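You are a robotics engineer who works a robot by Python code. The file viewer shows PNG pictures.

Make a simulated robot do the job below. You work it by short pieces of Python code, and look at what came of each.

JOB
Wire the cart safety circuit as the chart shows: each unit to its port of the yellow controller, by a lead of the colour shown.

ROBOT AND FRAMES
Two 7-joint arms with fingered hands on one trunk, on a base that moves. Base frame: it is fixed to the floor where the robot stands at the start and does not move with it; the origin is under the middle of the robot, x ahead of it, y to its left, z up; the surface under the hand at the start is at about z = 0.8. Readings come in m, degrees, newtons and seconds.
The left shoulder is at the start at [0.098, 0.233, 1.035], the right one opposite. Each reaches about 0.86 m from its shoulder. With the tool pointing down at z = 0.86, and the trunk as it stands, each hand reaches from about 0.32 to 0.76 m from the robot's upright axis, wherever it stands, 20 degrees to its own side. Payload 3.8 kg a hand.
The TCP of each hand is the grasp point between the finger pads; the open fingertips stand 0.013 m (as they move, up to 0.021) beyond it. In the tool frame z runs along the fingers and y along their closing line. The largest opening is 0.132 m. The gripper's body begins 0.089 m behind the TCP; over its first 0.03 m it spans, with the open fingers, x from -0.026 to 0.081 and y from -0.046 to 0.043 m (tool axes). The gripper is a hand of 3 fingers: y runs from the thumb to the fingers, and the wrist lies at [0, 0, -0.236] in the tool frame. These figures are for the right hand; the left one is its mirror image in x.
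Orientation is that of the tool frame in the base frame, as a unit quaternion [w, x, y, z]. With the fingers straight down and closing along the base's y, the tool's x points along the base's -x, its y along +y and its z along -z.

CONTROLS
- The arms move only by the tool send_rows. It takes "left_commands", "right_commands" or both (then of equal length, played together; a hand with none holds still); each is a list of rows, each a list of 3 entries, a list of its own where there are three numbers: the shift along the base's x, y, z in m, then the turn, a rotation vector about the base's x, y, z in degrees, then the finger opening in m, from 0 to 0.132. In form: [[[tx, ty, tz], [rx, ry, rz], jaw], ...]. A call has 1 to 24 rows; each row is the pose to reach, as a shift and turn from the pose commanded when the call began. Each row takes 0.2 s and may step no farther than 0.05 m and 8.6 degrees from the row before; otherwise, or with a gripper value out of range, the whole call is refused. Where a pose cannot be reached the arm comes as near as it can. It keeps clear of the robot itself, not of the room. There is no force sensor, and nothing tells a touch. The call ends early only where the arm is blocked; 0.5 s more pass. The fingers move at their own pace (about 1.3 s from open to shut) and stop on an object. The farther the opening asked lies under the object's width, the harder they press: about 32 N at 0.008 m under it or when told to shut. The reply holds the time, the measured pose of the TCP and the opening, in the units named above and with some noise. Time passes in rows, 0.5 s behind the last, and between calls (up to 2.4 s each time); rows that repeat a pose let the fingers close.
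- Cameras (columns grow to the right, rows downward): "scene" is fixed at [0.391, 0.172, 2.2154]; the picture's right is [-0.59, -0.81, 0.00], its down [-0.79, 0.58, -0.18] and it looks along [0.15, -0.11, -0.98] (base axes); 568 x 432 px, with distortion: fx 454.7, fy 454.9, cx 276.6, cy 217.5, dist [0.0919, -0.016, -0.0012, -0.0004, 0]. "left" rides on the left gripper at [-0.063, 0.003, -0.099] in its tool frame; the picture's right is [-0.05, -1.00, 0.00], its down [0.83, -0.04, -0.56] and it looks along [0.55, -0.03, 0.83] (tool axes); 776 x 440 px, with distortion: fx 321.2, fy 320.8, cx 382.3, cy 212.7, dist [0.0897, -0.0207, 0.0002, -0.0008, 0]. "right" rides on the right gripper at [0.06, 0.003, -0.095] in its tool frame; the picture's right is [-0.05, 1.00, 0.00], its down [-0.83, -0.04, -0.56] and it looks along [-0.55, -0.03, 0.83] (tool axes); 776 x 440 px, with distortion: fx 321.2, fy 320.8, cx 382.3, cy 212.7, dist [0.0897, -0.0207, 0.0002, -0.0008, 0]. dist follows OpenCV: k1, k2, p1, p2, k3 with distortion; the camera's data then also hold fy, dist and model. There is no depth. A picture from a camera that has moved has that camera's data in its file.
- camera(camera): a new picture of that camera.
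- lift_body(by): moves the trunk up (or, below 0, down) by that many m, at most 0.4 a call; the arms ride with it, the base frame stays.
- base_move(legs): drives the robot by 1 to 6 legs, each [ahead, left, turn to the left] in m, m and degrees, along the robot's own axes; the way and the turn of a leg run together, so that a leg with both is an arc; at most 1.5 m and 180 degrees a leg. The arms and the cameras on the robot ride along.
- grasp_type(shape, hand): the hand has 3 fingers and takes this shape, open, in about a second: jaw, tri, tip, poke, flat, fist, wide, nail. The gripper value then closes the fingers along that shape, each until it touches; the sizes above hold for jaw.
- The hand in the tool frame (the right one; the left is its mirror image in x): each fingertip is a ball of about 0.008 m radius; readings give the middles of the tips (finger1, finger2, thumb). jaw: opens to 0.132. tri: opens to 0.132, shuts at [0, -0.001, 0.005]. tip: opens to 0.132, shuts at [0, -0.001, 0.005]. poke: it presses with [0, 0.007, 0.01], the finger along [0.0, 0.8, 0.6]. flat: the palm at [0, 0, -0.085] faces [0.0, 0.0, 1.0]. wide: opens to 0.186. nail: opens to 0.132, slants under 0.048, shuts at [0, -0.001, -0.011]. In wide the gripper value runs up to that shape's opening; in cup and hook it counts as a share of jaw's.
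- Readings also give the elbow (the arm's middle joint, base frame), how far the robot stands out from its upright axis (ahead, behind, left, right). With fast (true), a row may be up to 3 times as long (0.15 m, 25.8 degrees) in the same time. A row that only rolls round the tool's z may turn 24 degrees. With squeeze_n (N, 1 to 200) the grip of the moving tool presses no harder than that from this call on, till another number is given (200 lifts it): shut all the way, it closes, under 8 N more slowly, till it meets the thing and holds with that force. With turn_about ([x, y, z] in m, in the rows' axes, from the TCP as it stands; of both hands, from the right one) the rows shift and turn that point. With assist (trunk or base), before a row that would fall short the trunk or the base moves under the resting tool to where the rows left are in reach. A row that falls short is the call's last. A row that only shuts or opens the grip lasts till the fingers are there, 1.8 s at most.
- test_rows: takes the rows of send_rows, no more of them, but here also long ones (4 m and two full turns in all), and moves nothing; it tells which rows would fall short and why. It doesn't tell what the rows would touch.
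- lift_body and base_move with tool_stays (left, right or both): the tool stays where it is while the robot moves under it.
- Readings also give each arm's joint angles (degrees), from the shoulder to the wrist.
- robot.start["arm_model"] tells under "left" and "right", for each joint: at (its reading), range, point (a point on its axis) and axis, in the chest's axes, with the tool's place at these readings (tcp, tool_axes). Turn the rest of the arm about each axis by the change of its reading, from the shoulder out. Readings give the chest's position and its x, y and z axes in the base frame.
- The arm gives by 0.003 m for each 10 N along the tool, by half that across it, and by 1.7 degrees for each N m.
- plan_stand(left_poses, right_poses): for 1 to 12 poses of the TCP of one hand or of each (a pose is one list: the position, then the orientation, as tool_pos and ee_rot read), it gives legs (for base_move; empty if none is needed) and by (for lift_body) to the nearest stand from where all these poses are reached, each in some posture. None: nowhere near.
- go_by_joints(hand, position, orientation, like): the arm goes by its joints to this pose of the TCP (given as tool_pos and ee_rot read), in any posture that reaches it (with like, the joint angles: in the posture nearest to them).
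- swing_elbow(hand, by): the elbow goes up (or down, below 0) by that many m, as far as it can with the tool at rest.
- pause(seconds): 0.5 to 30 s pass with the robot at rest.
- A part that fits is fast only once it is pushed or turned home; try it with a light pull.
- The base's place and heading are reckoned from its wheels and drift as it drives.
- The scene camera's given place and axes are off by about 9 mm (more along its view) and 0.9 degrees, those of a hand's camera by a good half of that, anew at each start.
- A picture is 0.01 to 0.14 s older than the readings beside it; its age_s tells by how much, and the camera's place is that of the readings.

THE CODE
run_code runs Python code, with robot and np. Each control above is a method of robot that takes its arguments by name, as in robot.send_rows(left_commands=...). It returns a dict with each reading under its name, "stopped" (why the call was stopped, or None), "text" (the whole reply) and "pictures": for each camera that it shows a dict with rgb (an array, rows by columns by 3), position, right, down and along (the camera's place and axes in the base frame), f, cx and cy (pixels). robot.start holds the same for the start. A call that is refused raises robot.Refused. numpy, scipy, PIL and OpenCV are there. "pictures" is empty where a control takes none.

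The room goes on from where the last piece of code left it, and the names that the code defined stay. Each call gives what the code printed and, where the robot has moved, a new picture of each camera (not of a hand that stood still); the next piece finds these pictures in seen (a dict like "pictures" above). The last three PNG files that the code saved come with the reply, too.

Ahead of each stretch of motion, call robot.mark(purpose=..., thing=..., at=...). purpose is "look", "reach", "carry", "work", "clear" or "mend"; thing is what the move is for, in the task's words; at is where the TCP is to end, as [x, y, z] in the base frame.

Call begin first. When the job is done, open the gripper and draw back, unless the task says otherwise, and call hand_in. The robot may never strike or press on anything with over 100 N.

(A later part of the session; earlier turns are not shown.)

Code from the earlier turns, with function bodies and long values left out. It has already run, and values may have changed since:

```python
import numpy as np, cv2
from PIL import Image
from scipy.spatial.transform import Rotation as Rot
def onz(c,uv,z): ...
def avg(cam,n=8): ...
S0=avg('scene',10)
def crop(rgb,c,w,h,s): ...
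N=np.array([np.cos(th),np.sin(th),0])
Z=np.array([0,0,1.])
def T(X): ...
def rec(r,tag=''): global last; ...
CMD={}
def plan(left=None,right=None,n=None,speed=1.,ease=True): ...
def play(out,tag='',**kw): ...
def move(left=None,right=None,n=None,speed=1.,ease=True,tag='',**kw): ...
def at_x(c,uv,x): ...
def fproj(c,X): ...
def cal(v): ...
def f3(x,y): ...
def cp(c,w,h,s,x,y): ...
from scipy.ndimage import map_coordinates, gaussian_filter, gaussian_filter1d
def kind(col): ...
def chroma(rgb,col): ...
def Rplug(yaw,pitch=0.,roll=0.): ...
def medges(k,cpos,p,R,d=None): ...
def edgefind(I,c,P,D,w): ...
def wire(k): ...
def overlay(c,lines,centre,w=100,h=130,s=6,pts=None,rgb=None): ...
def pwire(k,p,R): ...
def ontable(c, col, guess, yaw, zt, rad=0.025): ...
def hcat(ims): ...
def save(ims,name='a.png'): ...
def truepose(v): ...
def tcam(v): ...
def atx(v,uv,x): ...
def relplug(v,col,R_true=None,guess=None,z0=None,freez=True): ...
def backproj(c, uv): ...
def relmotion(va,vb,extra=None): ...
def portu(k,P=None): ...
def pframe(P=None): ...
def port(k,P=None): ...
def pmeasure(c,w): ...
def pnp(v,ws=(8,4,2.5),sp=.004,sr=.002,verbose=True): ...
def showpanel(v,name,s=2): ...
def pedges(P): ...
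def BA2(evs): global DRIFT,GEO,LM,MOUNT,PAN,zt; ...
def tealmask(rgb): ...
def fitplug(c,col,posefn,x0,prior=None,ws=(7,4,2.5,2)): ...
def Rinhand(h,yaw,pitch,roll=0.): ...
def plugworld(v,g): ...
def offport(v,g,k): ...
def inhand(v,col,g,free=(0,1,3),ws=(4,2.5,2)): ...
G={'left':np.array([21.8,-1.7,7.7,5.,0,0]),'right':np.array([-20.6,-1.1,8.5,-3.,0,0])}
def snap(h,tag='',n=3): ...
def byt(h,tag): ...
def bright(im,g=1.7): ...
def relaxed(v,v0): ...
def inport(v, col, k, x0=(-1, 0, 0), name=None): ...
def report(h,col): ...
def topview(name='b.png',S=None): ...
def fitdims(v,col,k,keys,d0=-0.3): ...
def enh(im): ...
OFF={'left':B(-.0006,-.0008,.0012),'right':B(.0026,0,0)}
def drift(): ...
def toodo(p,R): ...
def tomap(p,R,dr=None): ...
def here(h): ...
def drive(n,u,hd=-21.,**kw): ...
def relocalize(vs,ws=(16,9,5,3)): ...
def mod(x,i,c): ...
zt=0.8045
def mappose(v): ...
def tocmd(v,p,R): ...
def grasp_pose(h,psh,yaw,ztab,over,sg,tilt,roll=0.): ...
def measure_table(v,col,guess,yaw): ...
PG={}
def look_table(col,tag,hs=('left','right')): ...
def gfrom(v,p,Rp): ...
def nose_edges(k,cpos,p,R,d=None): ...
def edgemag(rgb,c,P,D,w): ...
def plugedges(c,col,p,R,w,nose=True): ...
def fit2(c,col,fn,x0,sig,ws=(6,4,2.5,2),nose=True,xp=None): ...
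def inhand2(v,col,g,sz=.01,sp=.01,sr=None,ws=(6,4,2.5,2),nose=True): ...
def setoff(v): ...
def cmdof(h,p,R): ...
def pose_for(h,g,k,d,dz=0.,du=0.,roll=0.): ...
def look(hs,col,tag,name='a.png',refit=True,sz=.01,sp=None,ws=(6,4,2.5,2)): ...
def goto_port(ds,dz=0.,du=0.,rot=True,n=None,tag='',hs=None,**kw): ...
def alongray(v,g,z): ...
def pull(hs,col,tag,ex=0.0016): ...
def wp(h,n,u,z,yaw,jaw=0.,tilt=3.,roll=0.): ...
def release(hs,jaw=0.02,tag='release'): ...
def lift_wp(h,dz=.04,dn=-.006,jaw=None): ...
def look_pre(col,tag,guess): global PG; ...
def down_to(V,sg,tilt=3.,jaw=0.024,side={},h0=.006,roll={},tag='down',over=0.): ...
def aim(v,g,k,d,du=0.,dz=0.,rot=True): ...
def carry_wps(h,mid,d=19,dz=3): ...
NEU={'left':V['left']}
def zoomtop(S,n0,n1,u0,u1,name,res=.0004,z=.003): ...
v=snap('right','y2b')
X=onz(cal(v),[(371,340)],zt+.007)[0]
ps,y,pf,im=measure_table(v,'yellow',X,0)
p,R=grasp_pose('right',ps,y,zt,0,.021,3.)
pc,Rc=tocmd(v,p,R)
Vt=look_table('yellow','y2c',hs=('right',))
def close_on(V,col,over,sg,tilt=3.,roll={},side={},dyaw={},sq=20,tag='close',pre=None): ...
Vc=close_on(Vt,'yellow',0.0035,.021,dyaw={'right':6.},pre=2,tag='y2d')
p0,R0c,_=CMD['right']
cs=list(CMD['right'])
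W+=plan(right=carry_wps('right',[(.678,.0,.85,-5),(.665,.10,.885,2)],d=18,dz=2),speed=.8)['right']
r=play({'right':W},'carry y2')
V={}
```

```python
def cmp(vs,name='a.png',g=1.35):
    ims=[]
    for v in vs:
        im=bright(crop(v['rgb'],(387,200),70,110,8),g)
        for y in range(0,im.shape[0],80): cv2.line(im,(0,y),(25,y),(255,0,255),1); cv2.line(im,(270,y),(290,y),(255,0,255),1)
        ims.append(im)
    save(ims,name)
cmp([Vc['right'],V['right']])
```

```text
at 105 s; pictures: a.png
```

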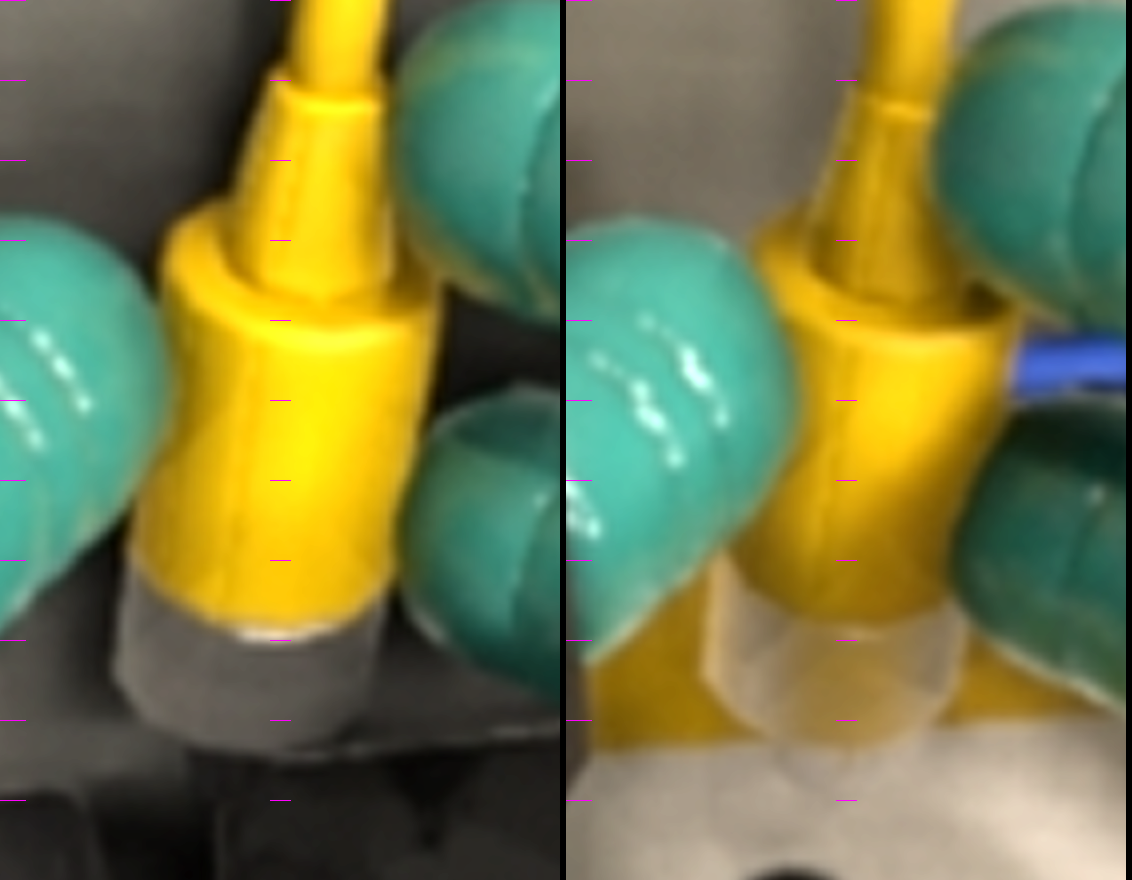

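```python
G['right']=np.array([-21.5,-2.1,7.1,-9.5,2.0,0.])
robot.mark(purpose='work',thing='plug the yellow lead into port 7',at=(port('p7')-N*.02).tolist())
goto_port([14,10.],n=3,tag='mouth y2')
look(('right',),'yellow','y2f',refit=False); print(offport(V['right'],G['right'],'p7').round(1))
```

```text
mouth y2 right rows 3 cmd [0.6985 0.1567 0.8587] read [0.6978 0.1555 0.858 ] open 0.0071 q [110.  64. -64.  92.  96. -87. -46.]
{'right': [[0.0123, 0.0095, 0.0032], [-0.0114, 0.0136, 0.0054], [0.0002, -0.0079, 0.0021]]}
   right 101 g [-19.8  -4.7   7.1 -16.1   2.    0. ] res 0.60 OFF PORT [-10.1  -4.   -0.8  -6.4  -0.8   8.5] | free z,pitch [13.6  6.5] [1.  2.4] | tool-cmd [-0.9  1.1  1.1]
[-8.8 -1.2 -0.2  0.1  0.2  8.7]
at 106 s; pictures: scene, right, a.png
```

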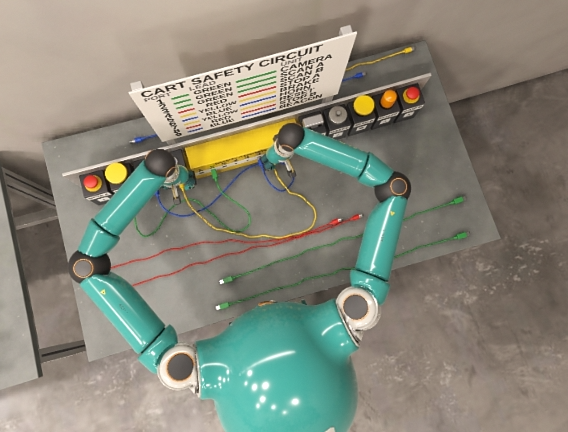

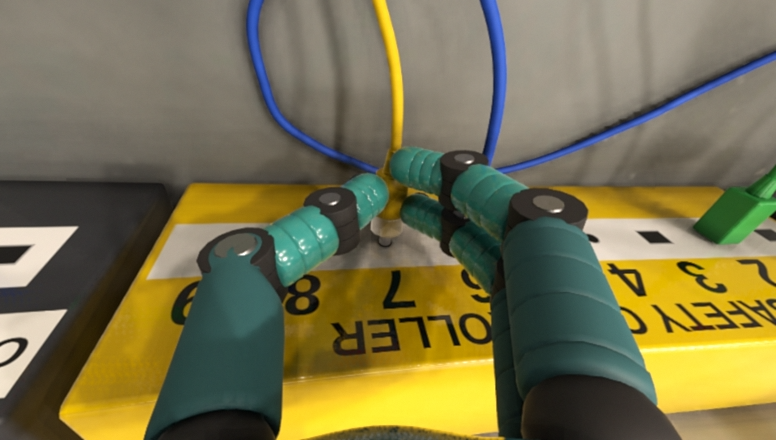

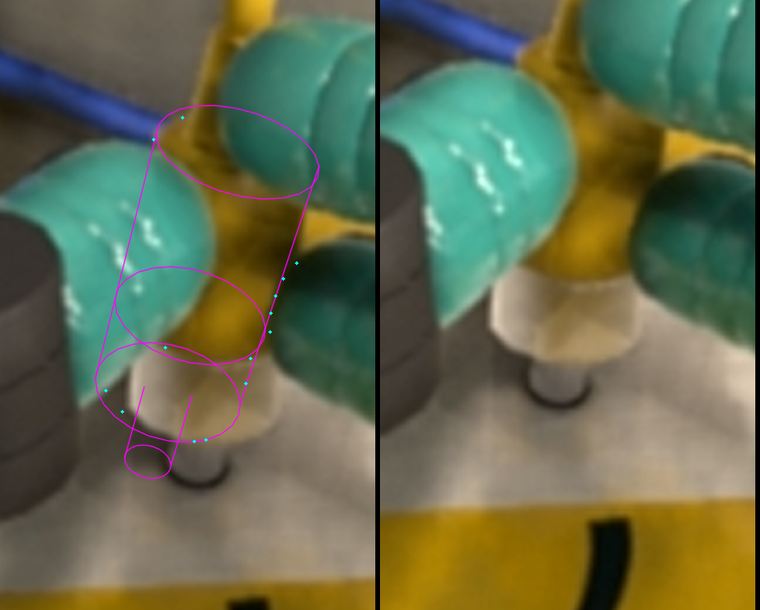

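```python
v=V['right']; v['rgb']=avg('right',10)['rgb']; cmp([Vc['right'],byt('right','y2e'),v],g=1.6)
ims=[]
for pitch,yaw,d in((6,0,-9.5),(10,3,-9.5),(14,3,-9.)):
    c=cal(v); o,Rp=pframe(); R=Rp@Rot.from_euler('ZY',[yaw,-pitch],degrees=True).as_matrix(); p=port('p7')+R[:,0]*d*1e-3
    an=np.linspace(0,6.3,25); rl=p+np.c_[np.full(25,-.0385),.0029*np.cos(an),.0029*np.sin(an)]@R.T
    ims.append(overlay(c,pwire('rca',p,R)+[rl],(387,200),w=70,h=110,s=7,rgb=bright(c['rgb'],1.6)))
save(ims,'b.png')
```

```text
at 106 s; pictures: a.png, b.png
```

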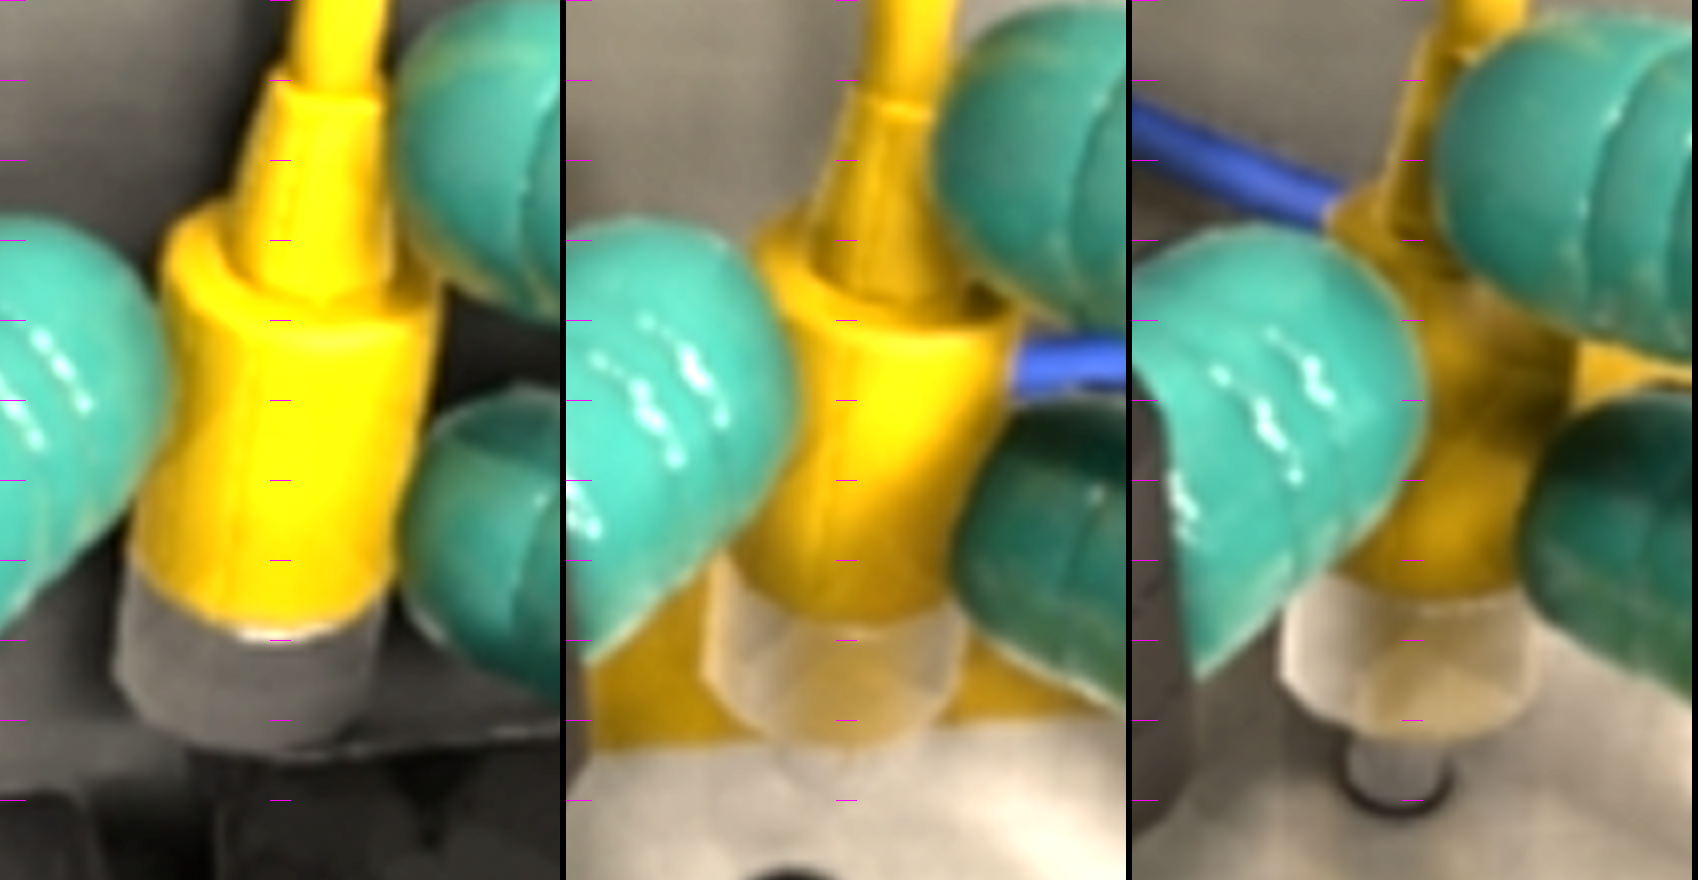

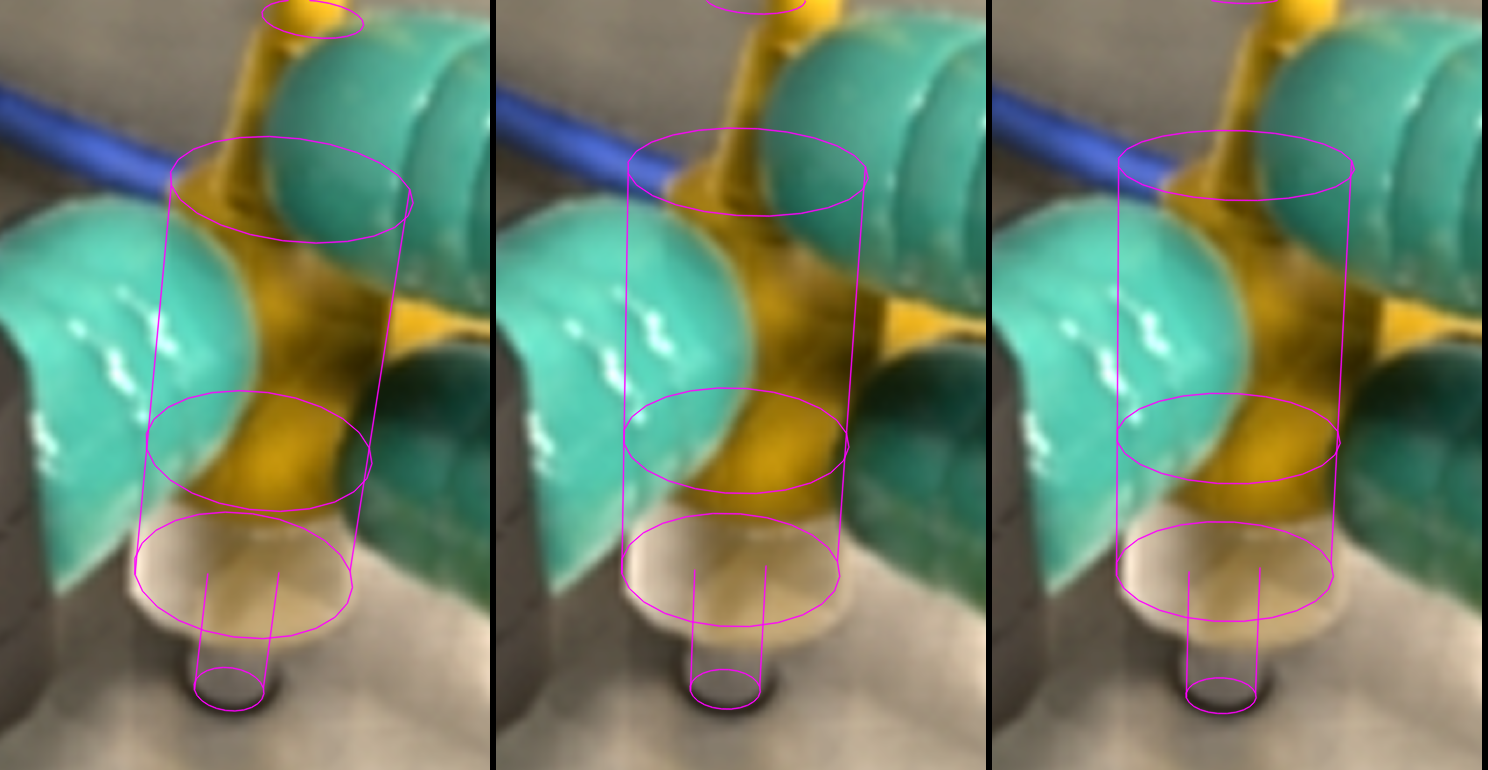

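```python
o,Rp=pframe()
def bottom_edge(v,us):
    c=cal(v); out=[]
    for u in us:
        P=np.array([o+Rp[:,1]*u*1e-3-Z*.050]); a=fproj(c,P)[0]
        if not(10<a[0]<765 and 10<a[1]<430): continue
        zs=np.arange(-56,-44,.1); q=fproj(c,o+Rp[:,1]*u*1e-3+Z*zs[:,None]*1e-3); pr=map_coordinates(chroma(v['rgb'],'yellow'),[q[:,1],q[:,0]],order=1)
        if pr[-10:].mean()>50 and pr[:10].mean()<25 and tealmask(v['rgb'])[int(a[1])-6:int(a[1])+6,int(a[0])-6:int(a[0])+6].sum()==0: out.append(round(zs[gaussian_filter1d(pr,4,order=1).argmax()],1))
    return out
for h,t in(('right','r8'),('right','al1'),('right','g1d'),('right','y1d'),('right','y2a'),('right','y2c'),('right','cord'),('left','l7'),('left','y1d'),('right','g1a')):
    v_=byt(h,t); e=bottom_edge(v_,np.arange(-160,161,10)); print(h,t,np.median(e) if e else None,len(e))
for h,t,col in(('right','y2c','yellow'),('right','y2a','yellow'),('right','y1a','yellow')):
    print(t,T(byt(h,t)['plug'][2])*1e3)
v_=snap('left','seatY'); v_['dp']=np.zeros(6); pnp(v_); print(fitdims(v_,'yellow','RESET',['r','x0','x1']),fitdims(v_,'blue','HORN',['r','x0','x1']))
```

```text
right r8 -49.2 12
right al1 -49.1 17
right g1d -50.3 13
right y1d -49.1 14
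right y2a -49.0 8
right y2c -49.05 6
right cord -49.349999999999994 14
left l7 -49.25 8
left y1d -49.25 4
right g1a -49.25 2
y2c [712.923  -13.8928 809.4471]
y2a [715.6161 168.7349 810.3694]
y1a [ 545.285  -297.5905  808.4579]
pnp left seatY 141 med 0.10 dp [-0.85  1.63 -0.07] [-0.11  0.    0.15]
(array([  7.25, -28.07, -10.39,  -0.08,   1.42]), np.float64(0.07461761169841824)) (array([  7.31, -27.54,  -9.39,  -0.13,   1.23]), np.float64(0.09113724998306802))
at 106 s; pictures: none, as the robot has not moved
```

```python
v=V['right']; R=Rp@Rot.from_euler('ZYX',[-.5,-7,8.7],degrees=True).as_matrix(); p=port('p7')+R[:,0]*-.009
G['right']=gfrom(v,p,R); print(G['right'].round(1),offport(v,G['right'],'p7').round(1))
NEU['right']=v
goto_port([8.8,8.3,6,3.3],hs=('right',),n=5,ease=False,tag='half in y2',squeeze_n=10)
look(('right',),'yellow','y2g',refit=False); print(offport(V['right'],G['right'],'p7').round(1))
cmp([v,V['right']],'b.png',g=1.6)
```

```text
[-21.5  -0.9   8.2  -9.    8.8  -0.1] [-8.9  0.1 -1.1 -0.5  7.   8.7]
half in y2 right rows 5 cmd [0.7051 0.1563 0.8624] read [0.7052 0.1546 0.8618] open 0.0 q [111.  60. -64.  81. 100. -93. -51.]
{'right': [[0.0118, 0.0047, 0.0035], [-0.0124, 0.0038, 0.0052], [-0.0004, -0.0026, 0.0033]]}
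   right 110 g [-22.4   0.8   8.2  -5.2   8.8  -0.1] res 0.17 OFF PORT [-1.6  1.6  0.4  3.5  0.7  9.7] | free z,pitch [8.5 9. ] [3.8 5. ] | tool-cmd [0.2 0.9 1.2]
[-2.2 -0.3  0.1 -0.2  0.1  9.2]
at 110 s; pictures: scene, right, a.png, b.png
```

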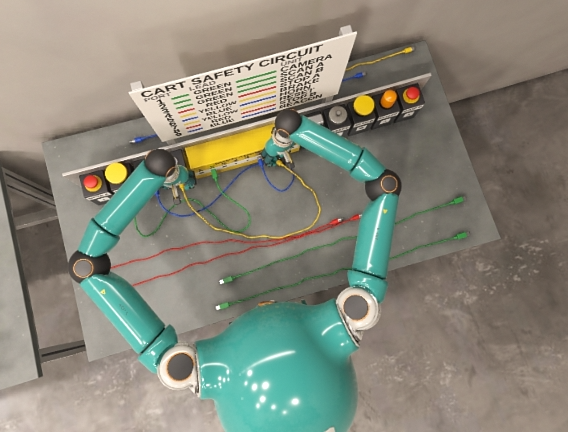

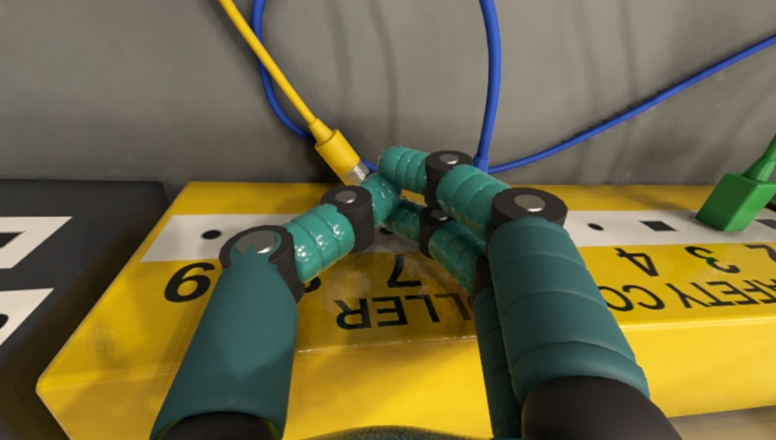

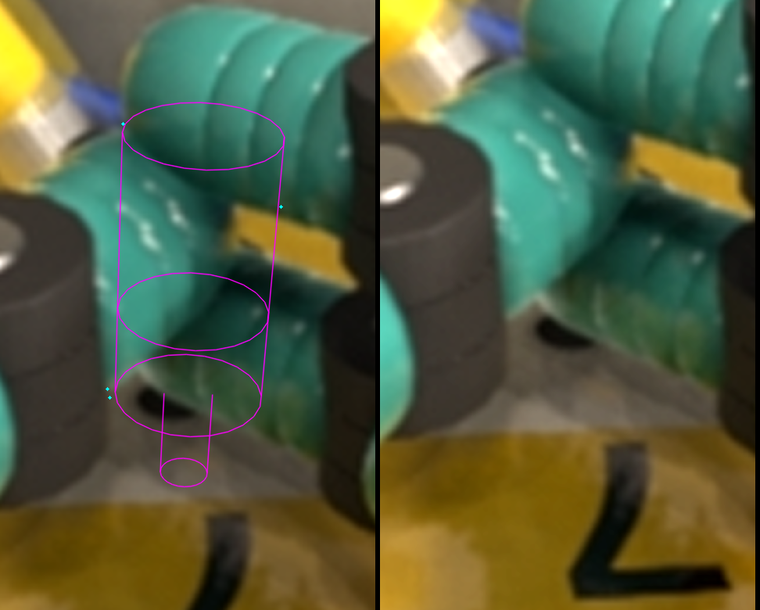

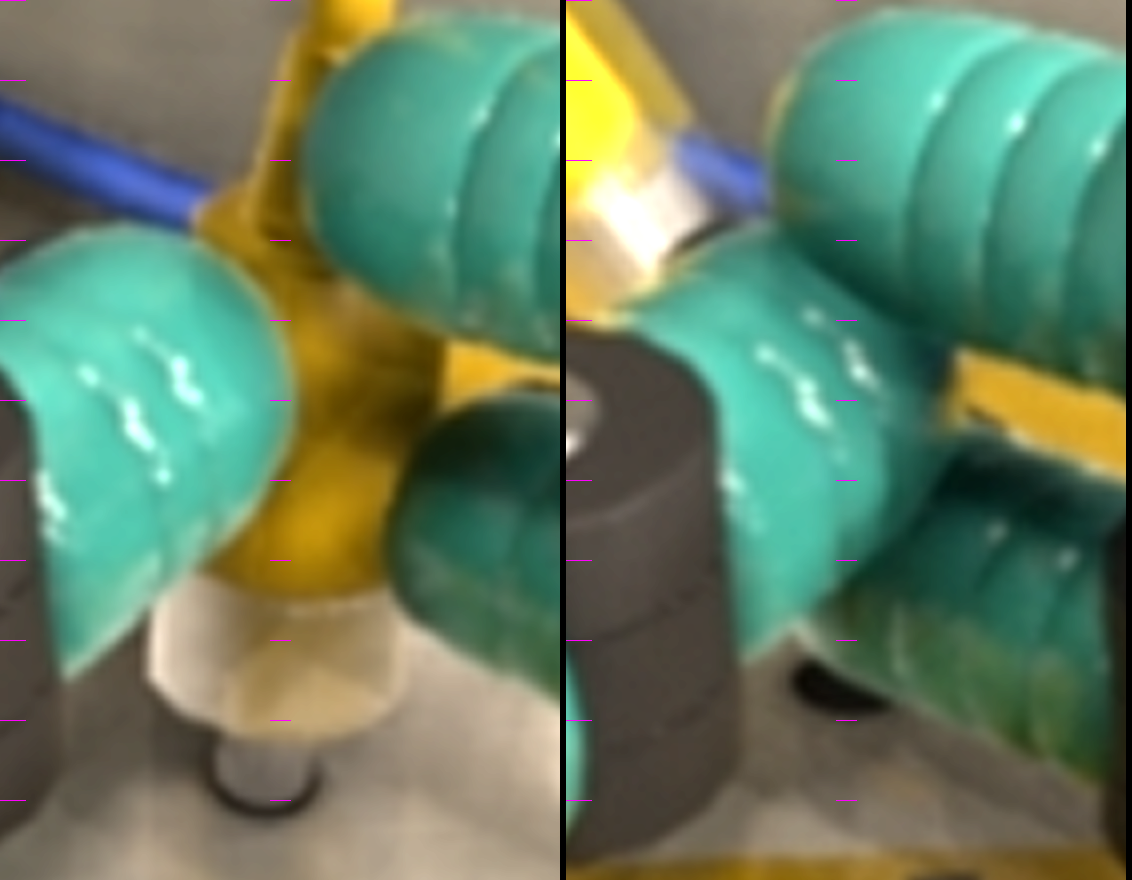

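```python
v=V['right']; c=cal(v); X=onz(c,[(337,153),(315,124),(270,66),(226,4)],zt+.007); print(T(X))
ps,y,pf,im=measure_table(v,'yellow',X[0],35); save([im])
S=avg('scene',6); S.update(hand='scene',stand=0,dp=S0['dp']); zoomtop(S,.42,.76,-.12,.32,'b.png')
```

```text
[[0.7069 0.1405 0.8115]
 [0.6919 0.1297 0.8115]
 [0.6672 0.1115 0.8115]
 [0.6465 0.0979 0.8115]]
  right on table [721.5 152.5 811.8] 37.3 free [718.8 151.6 818.4  37. ] tool [704.8 157.2 863.5]
at 115 s; pictures: a.png, b.png
```

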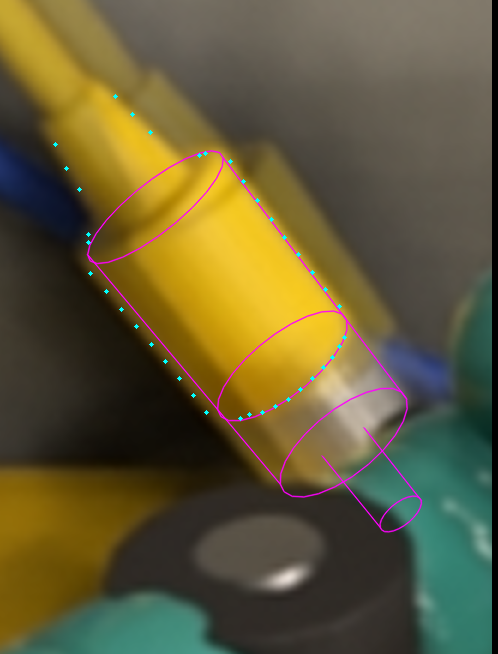

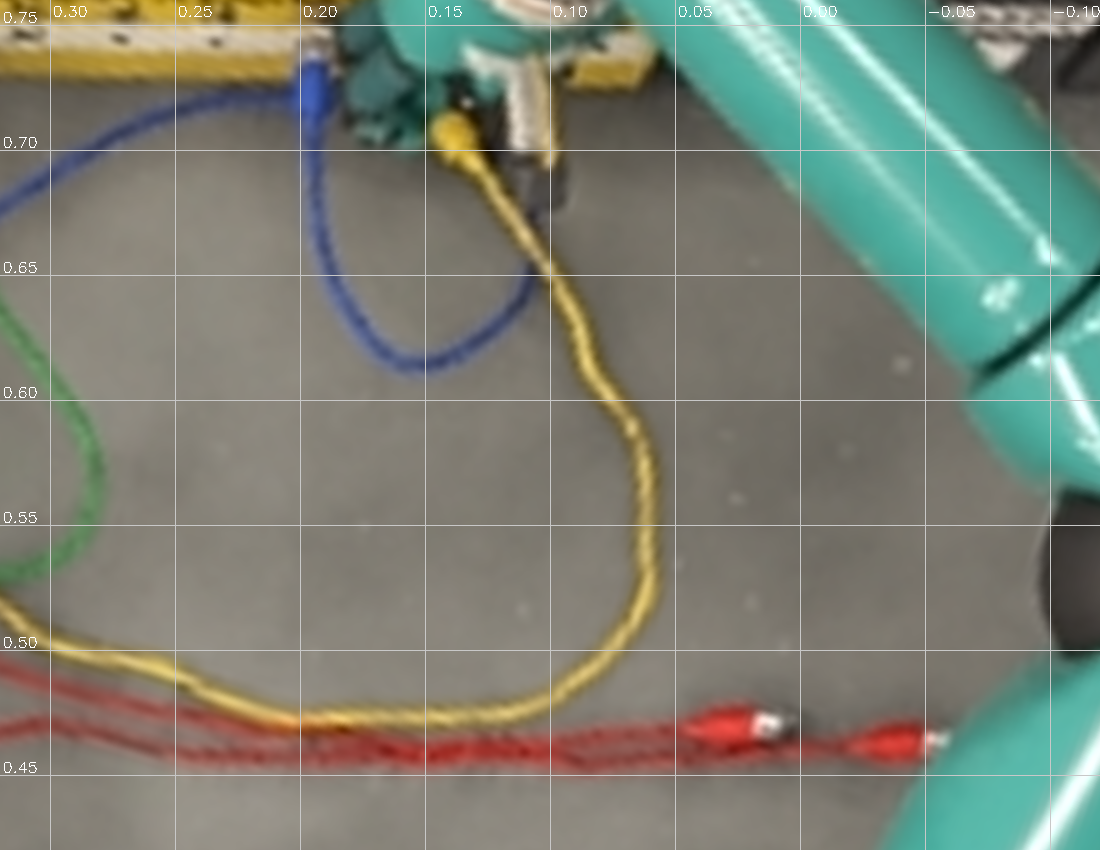

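```python
S=topview('b.png'); zoomtop(S,0.40,0.80,-0.15,0.35,'c.png',res=.0005)
v=snap('right','x'); Image.fromarray(v['rgb']).save('a.png')
```

```text
at 123 s; pictures: b.png, c.png, a.png
```

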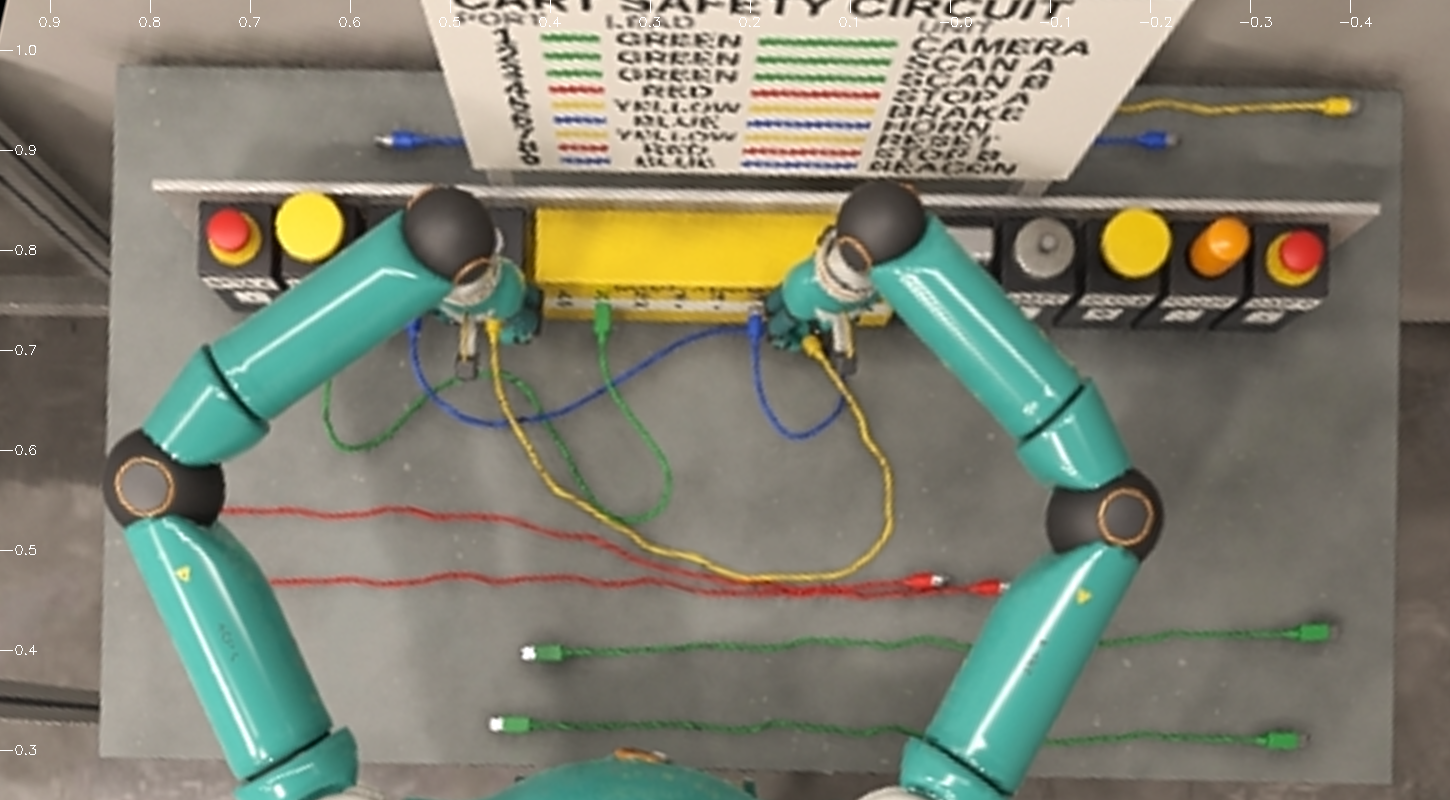

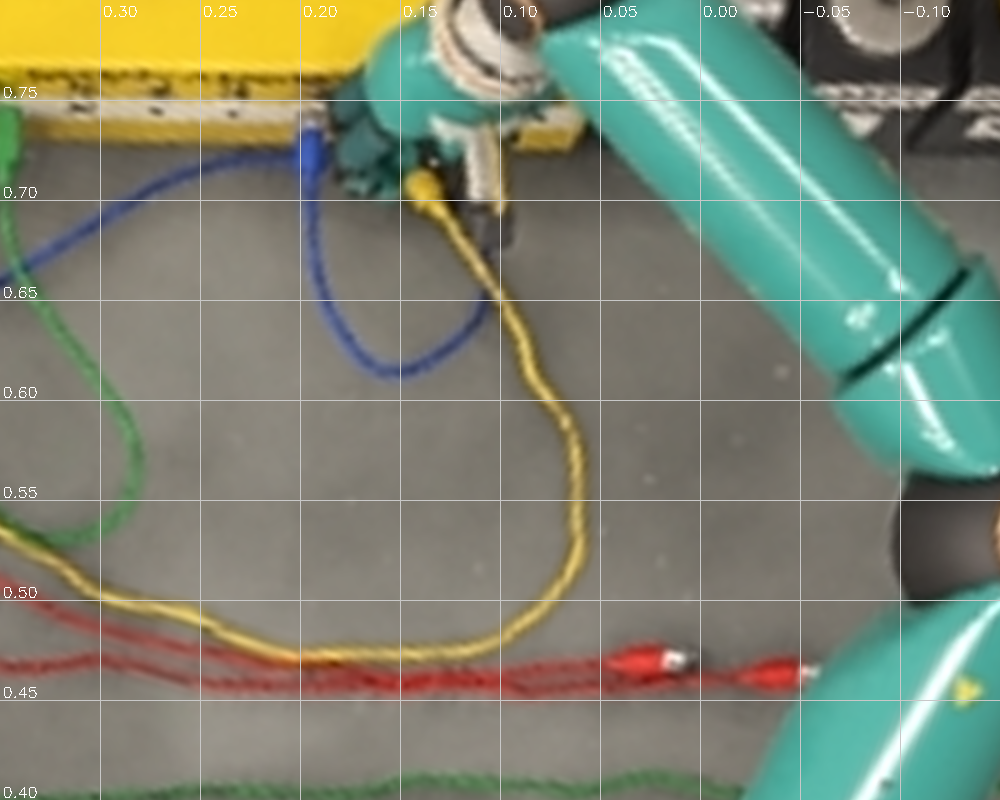

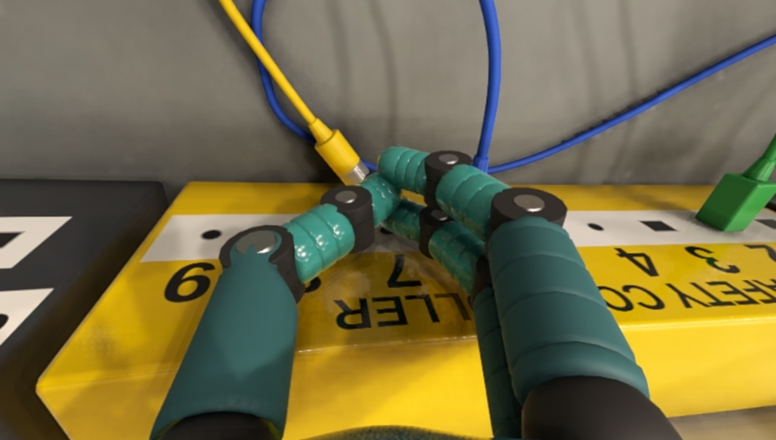

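```python
h='right'
tg=wp(h,0.615,0.083,0.828,25,0.022,0)
robot.mark(purpose='mend',thing='yellow lead (cord), to draw its dropped plug clear of the controller',at=[float(x) for x in tg[0]])
move(right=[wp(h,0.675,0.142,0.870,5,0.004,2,6),wp(h,0.628,0.095,0.856,21,0.018,0,1),tg],speed=.8,tag='to cord')
v=snap(h,'cord'); v['dp']=np.zeros(6)
print(T(mappose(v)[0]))
c=cal(v); im=v['rgb'].copy()
p,R=mappose(v)
for dy in (-.019,0,.019):
    q=p+R[:,1]*dy; q[2]=zt+.002; x=fproj(c,q[None])[0]; cv2.circle(im,(int(x[0]),int(x[1])),3,(255,0,0),-1)
Image.fromarray(im).resize((1552,880),Image.LANCZOS).save('a.png')
```

```text
to cord right rows 6 cmd [0.6146 0.0824 0.8268] read [0.6145 0.0828 0.8261] open 0.0219 q [106.  77. -66. 110.  95. -91. -58.]
[0.6135 0.0827 0.8278]
at 125 s; pictures: scene, right, a.png
```

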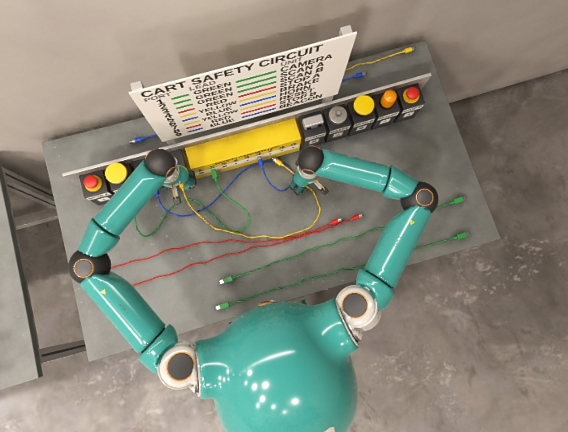

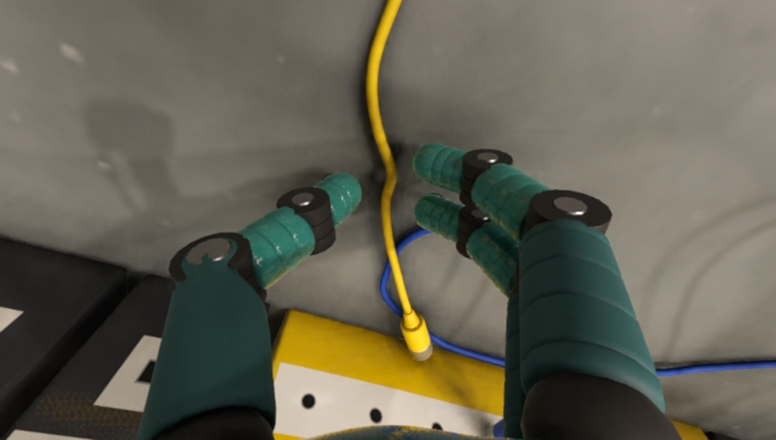

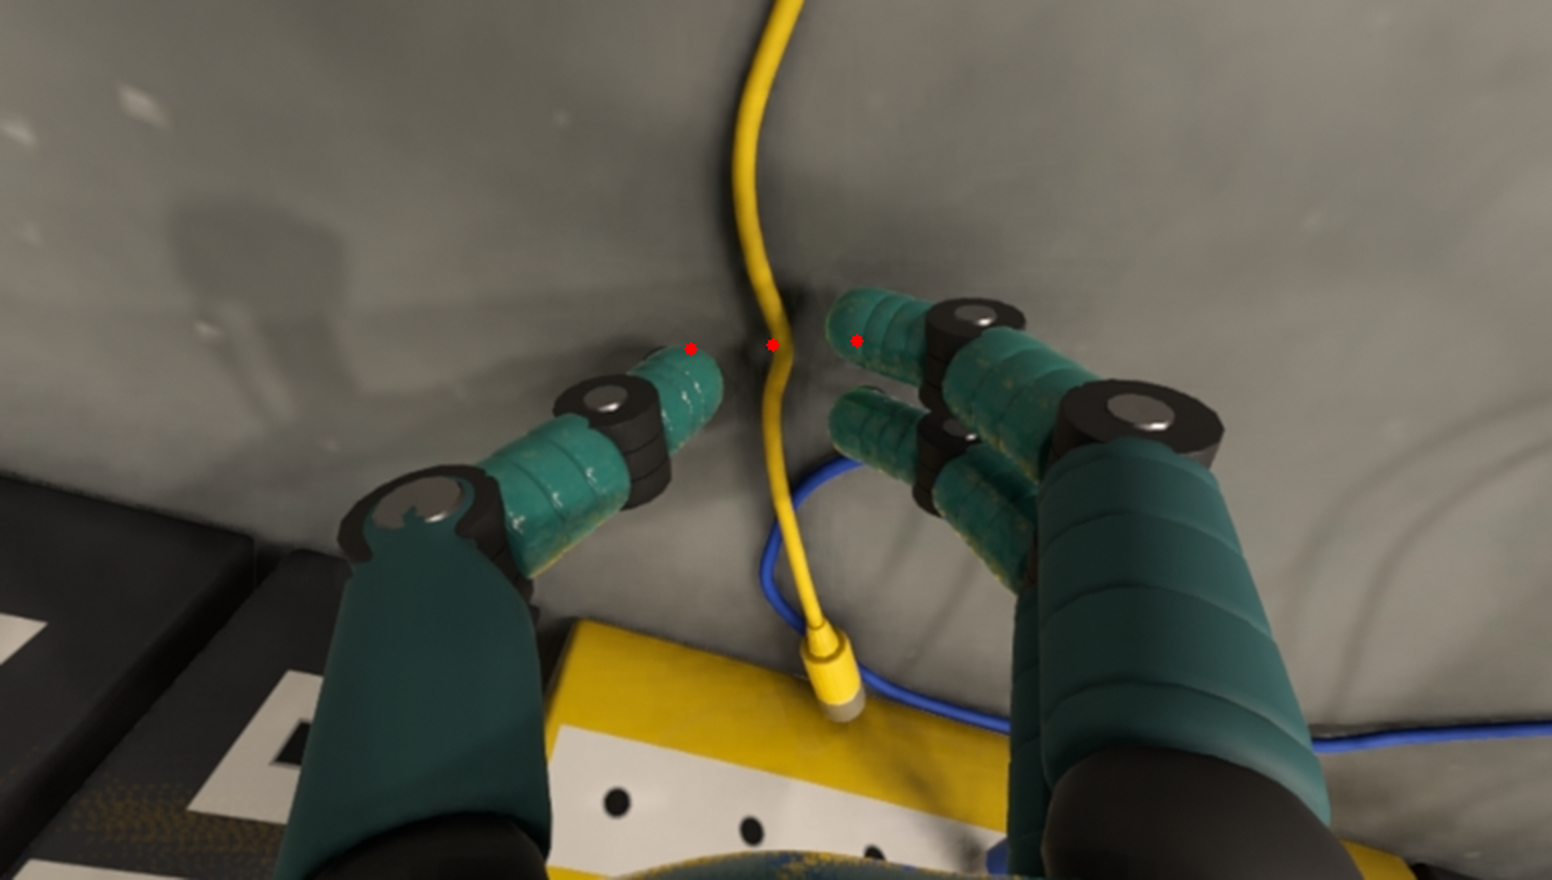

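```python
h='right'
p,R,j=CMD[h]; p1=p-Z*0.0128+R[:,1]*0.001
play({h:[[p-Z*.007+R[:,1]*0.001,R,j],[p1,R,j],[p1,R,0.],[p1,R,0.]]},'pinch',squeeze_n=14)
print(last['right_fingertips'])
tg=wp(h,0.553,0.012,0.8175,8,0.,0)
robot.mark(purpose='mend',thing='yellow lead, drawing its plug back from the controller',at=[float(x) for x in tg[0]])
move(right=[wp(h,0.590,0.055,0.822,18,0.,0),tg],speed=.5,tag='drag')
v=snap(h,'drag'); Image.fromarray(v['rgb']).save('a.png')
S=topview('b.png'); zoomtop(S,0.40,0.80,-0.15,0.35,'b.png',res=.0005)
```

```text
pinch right rows 4 cmd [0.6142 0.0833 0.814 ] read [0.6145 0.0837 0.8152] open 0.004 q [104.  76. -66. 110.  94. -90. -57.]
[[0.0119, 0.0088, 0.0053], [-0.0121, 0.0112, 0.0051], [-0.0004, -0.0101, 0.0042]]
drag right rows 6 cmd [0.5527 0.0113 0.8163] read [0.5531 0.0119 0.8155] open 0.0001 q [ 98.  94. -64. 122.  98. -85. -46.]
at 129 s; pictures: scene, right, a.png, b.png
```

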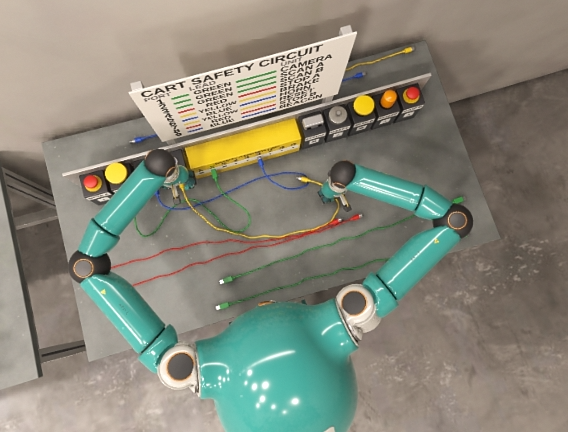

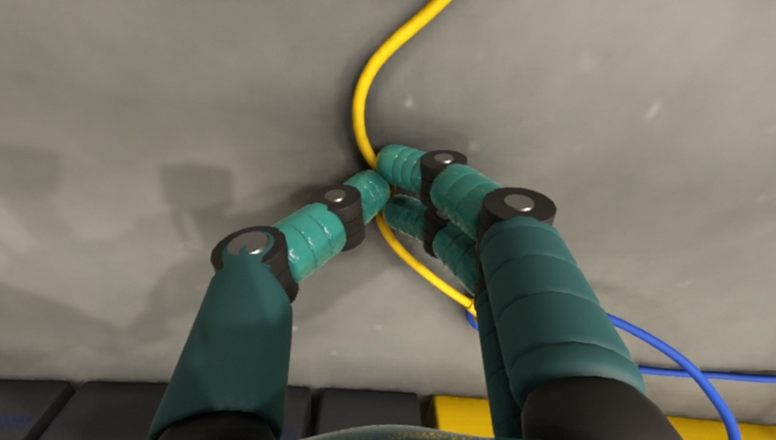

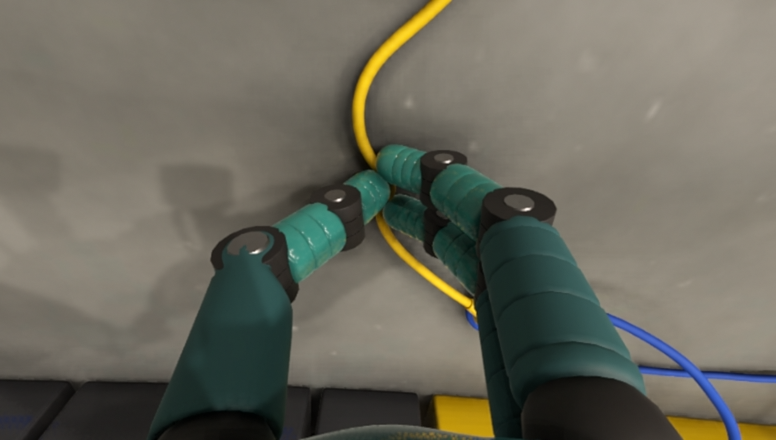

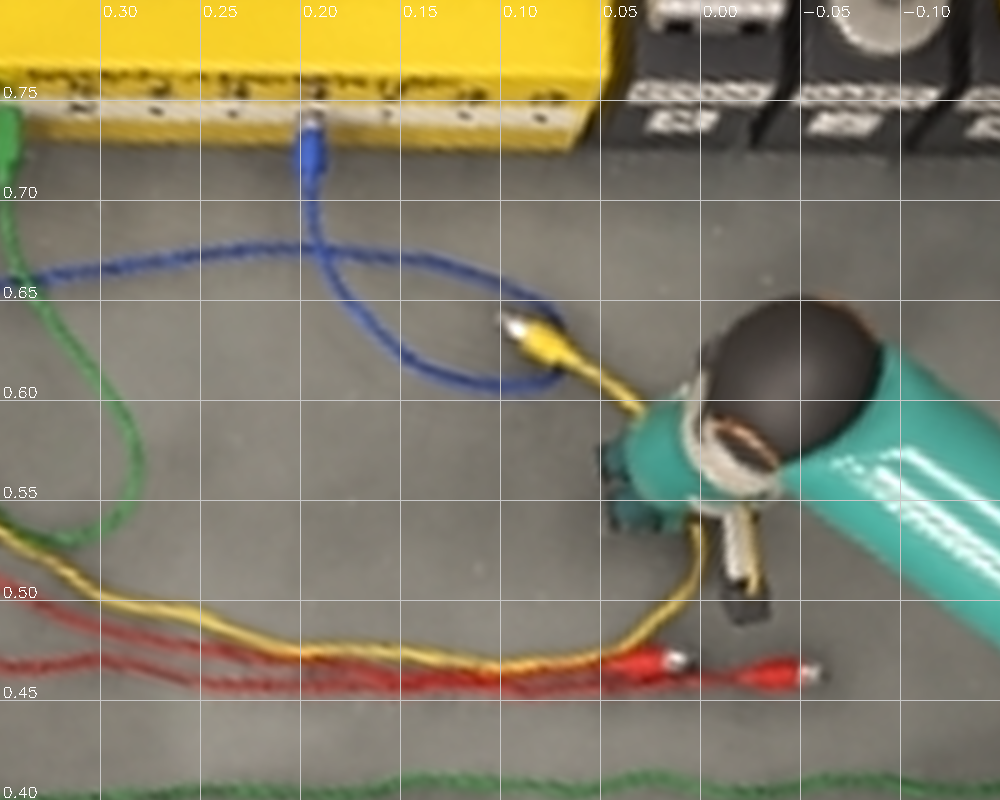

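```python
h='right'
tg=wp(h,0.545,-0.045,0.8185,12,0.,0)
robot.mark(purpose='mend',thing='yellow lead, lifting its plug off the blue cord',at=[float(x) for x in tg[0]])
move(right=[wp(h,0.556,0.012,0.862,10,0.,0),wp(h,0.548,-0.030,0.866,12,0.,0),tg],speed=.55,tag='drag2')
S=topview('b.png'); zoomtop(S,0.40,0.80,-0.15,0.35,'b.png',res=.0005)
```

```text
drag2 right rows 7 cmd [ 0.5448 -0.0457  0.8173] read [ 0.5437 -0.0463  0.8167] open 0.0001 q [ 96. 104. -66. 121. 100. -81. -61.]
at 131 s; pictures: scene, right, b.png
```

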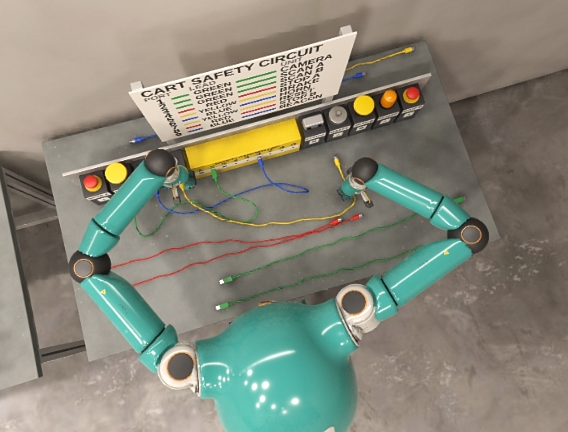

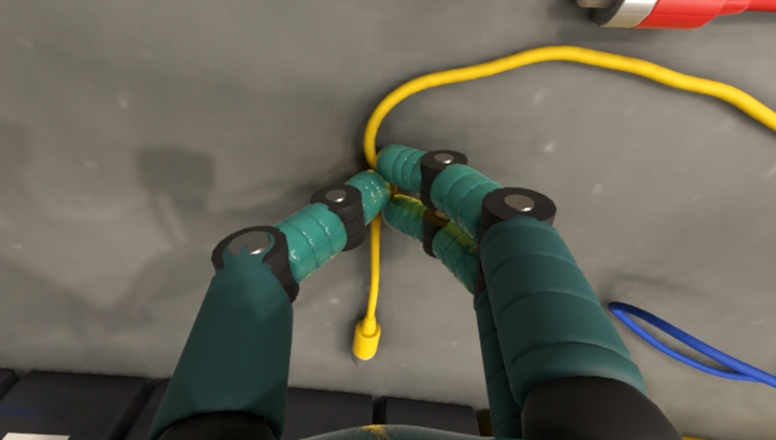

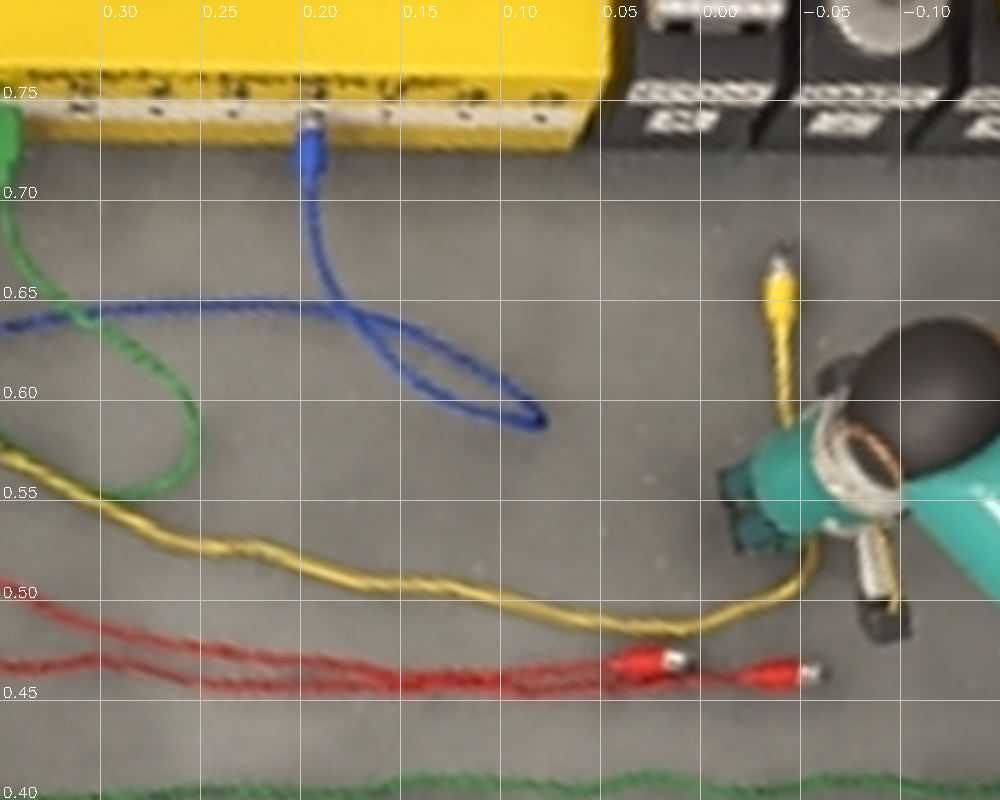

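```python
h='right'
p,R,j=CMD[h]
robot.mark(purpose='reach',thing='yellow lead plug for port 7',at=[float(x) for x in wp(h,0.645,-0.042,0.816,0)[0]])
play({h:[[p,R,0.016]]},'open')
move(right=[lift_wp(h,.028,.004,0.024),wp(h,0.622,-0.043,0.866,0,0.024,3)],speed=.8,tag='pre')
S=topview('b.png'); zoomtop(S,0.50,0.80,-0.2,0.2,'b.png',res=.0005)
v=snap(h,'x'); Image.fromarray(v['rgb']).save('c.png')
```

```text
open right rows 1 cmd [ 0.5448 -0.0457  0.8173] read [ 0.5439 -0.0462  0.8172] open 0.0159 q [ 96. 104. -66. 121. 100. -81. -61.]
pre right rows 4 cmd [ 0.6218 -0.0436  0.8648] read [ 0.6202 -0.0436  0.8632] open 0.023 q [104.  94. -64. 106.  99. -89. -53.]
at 141 s; pictures: scene, right, b.png, c.png
```

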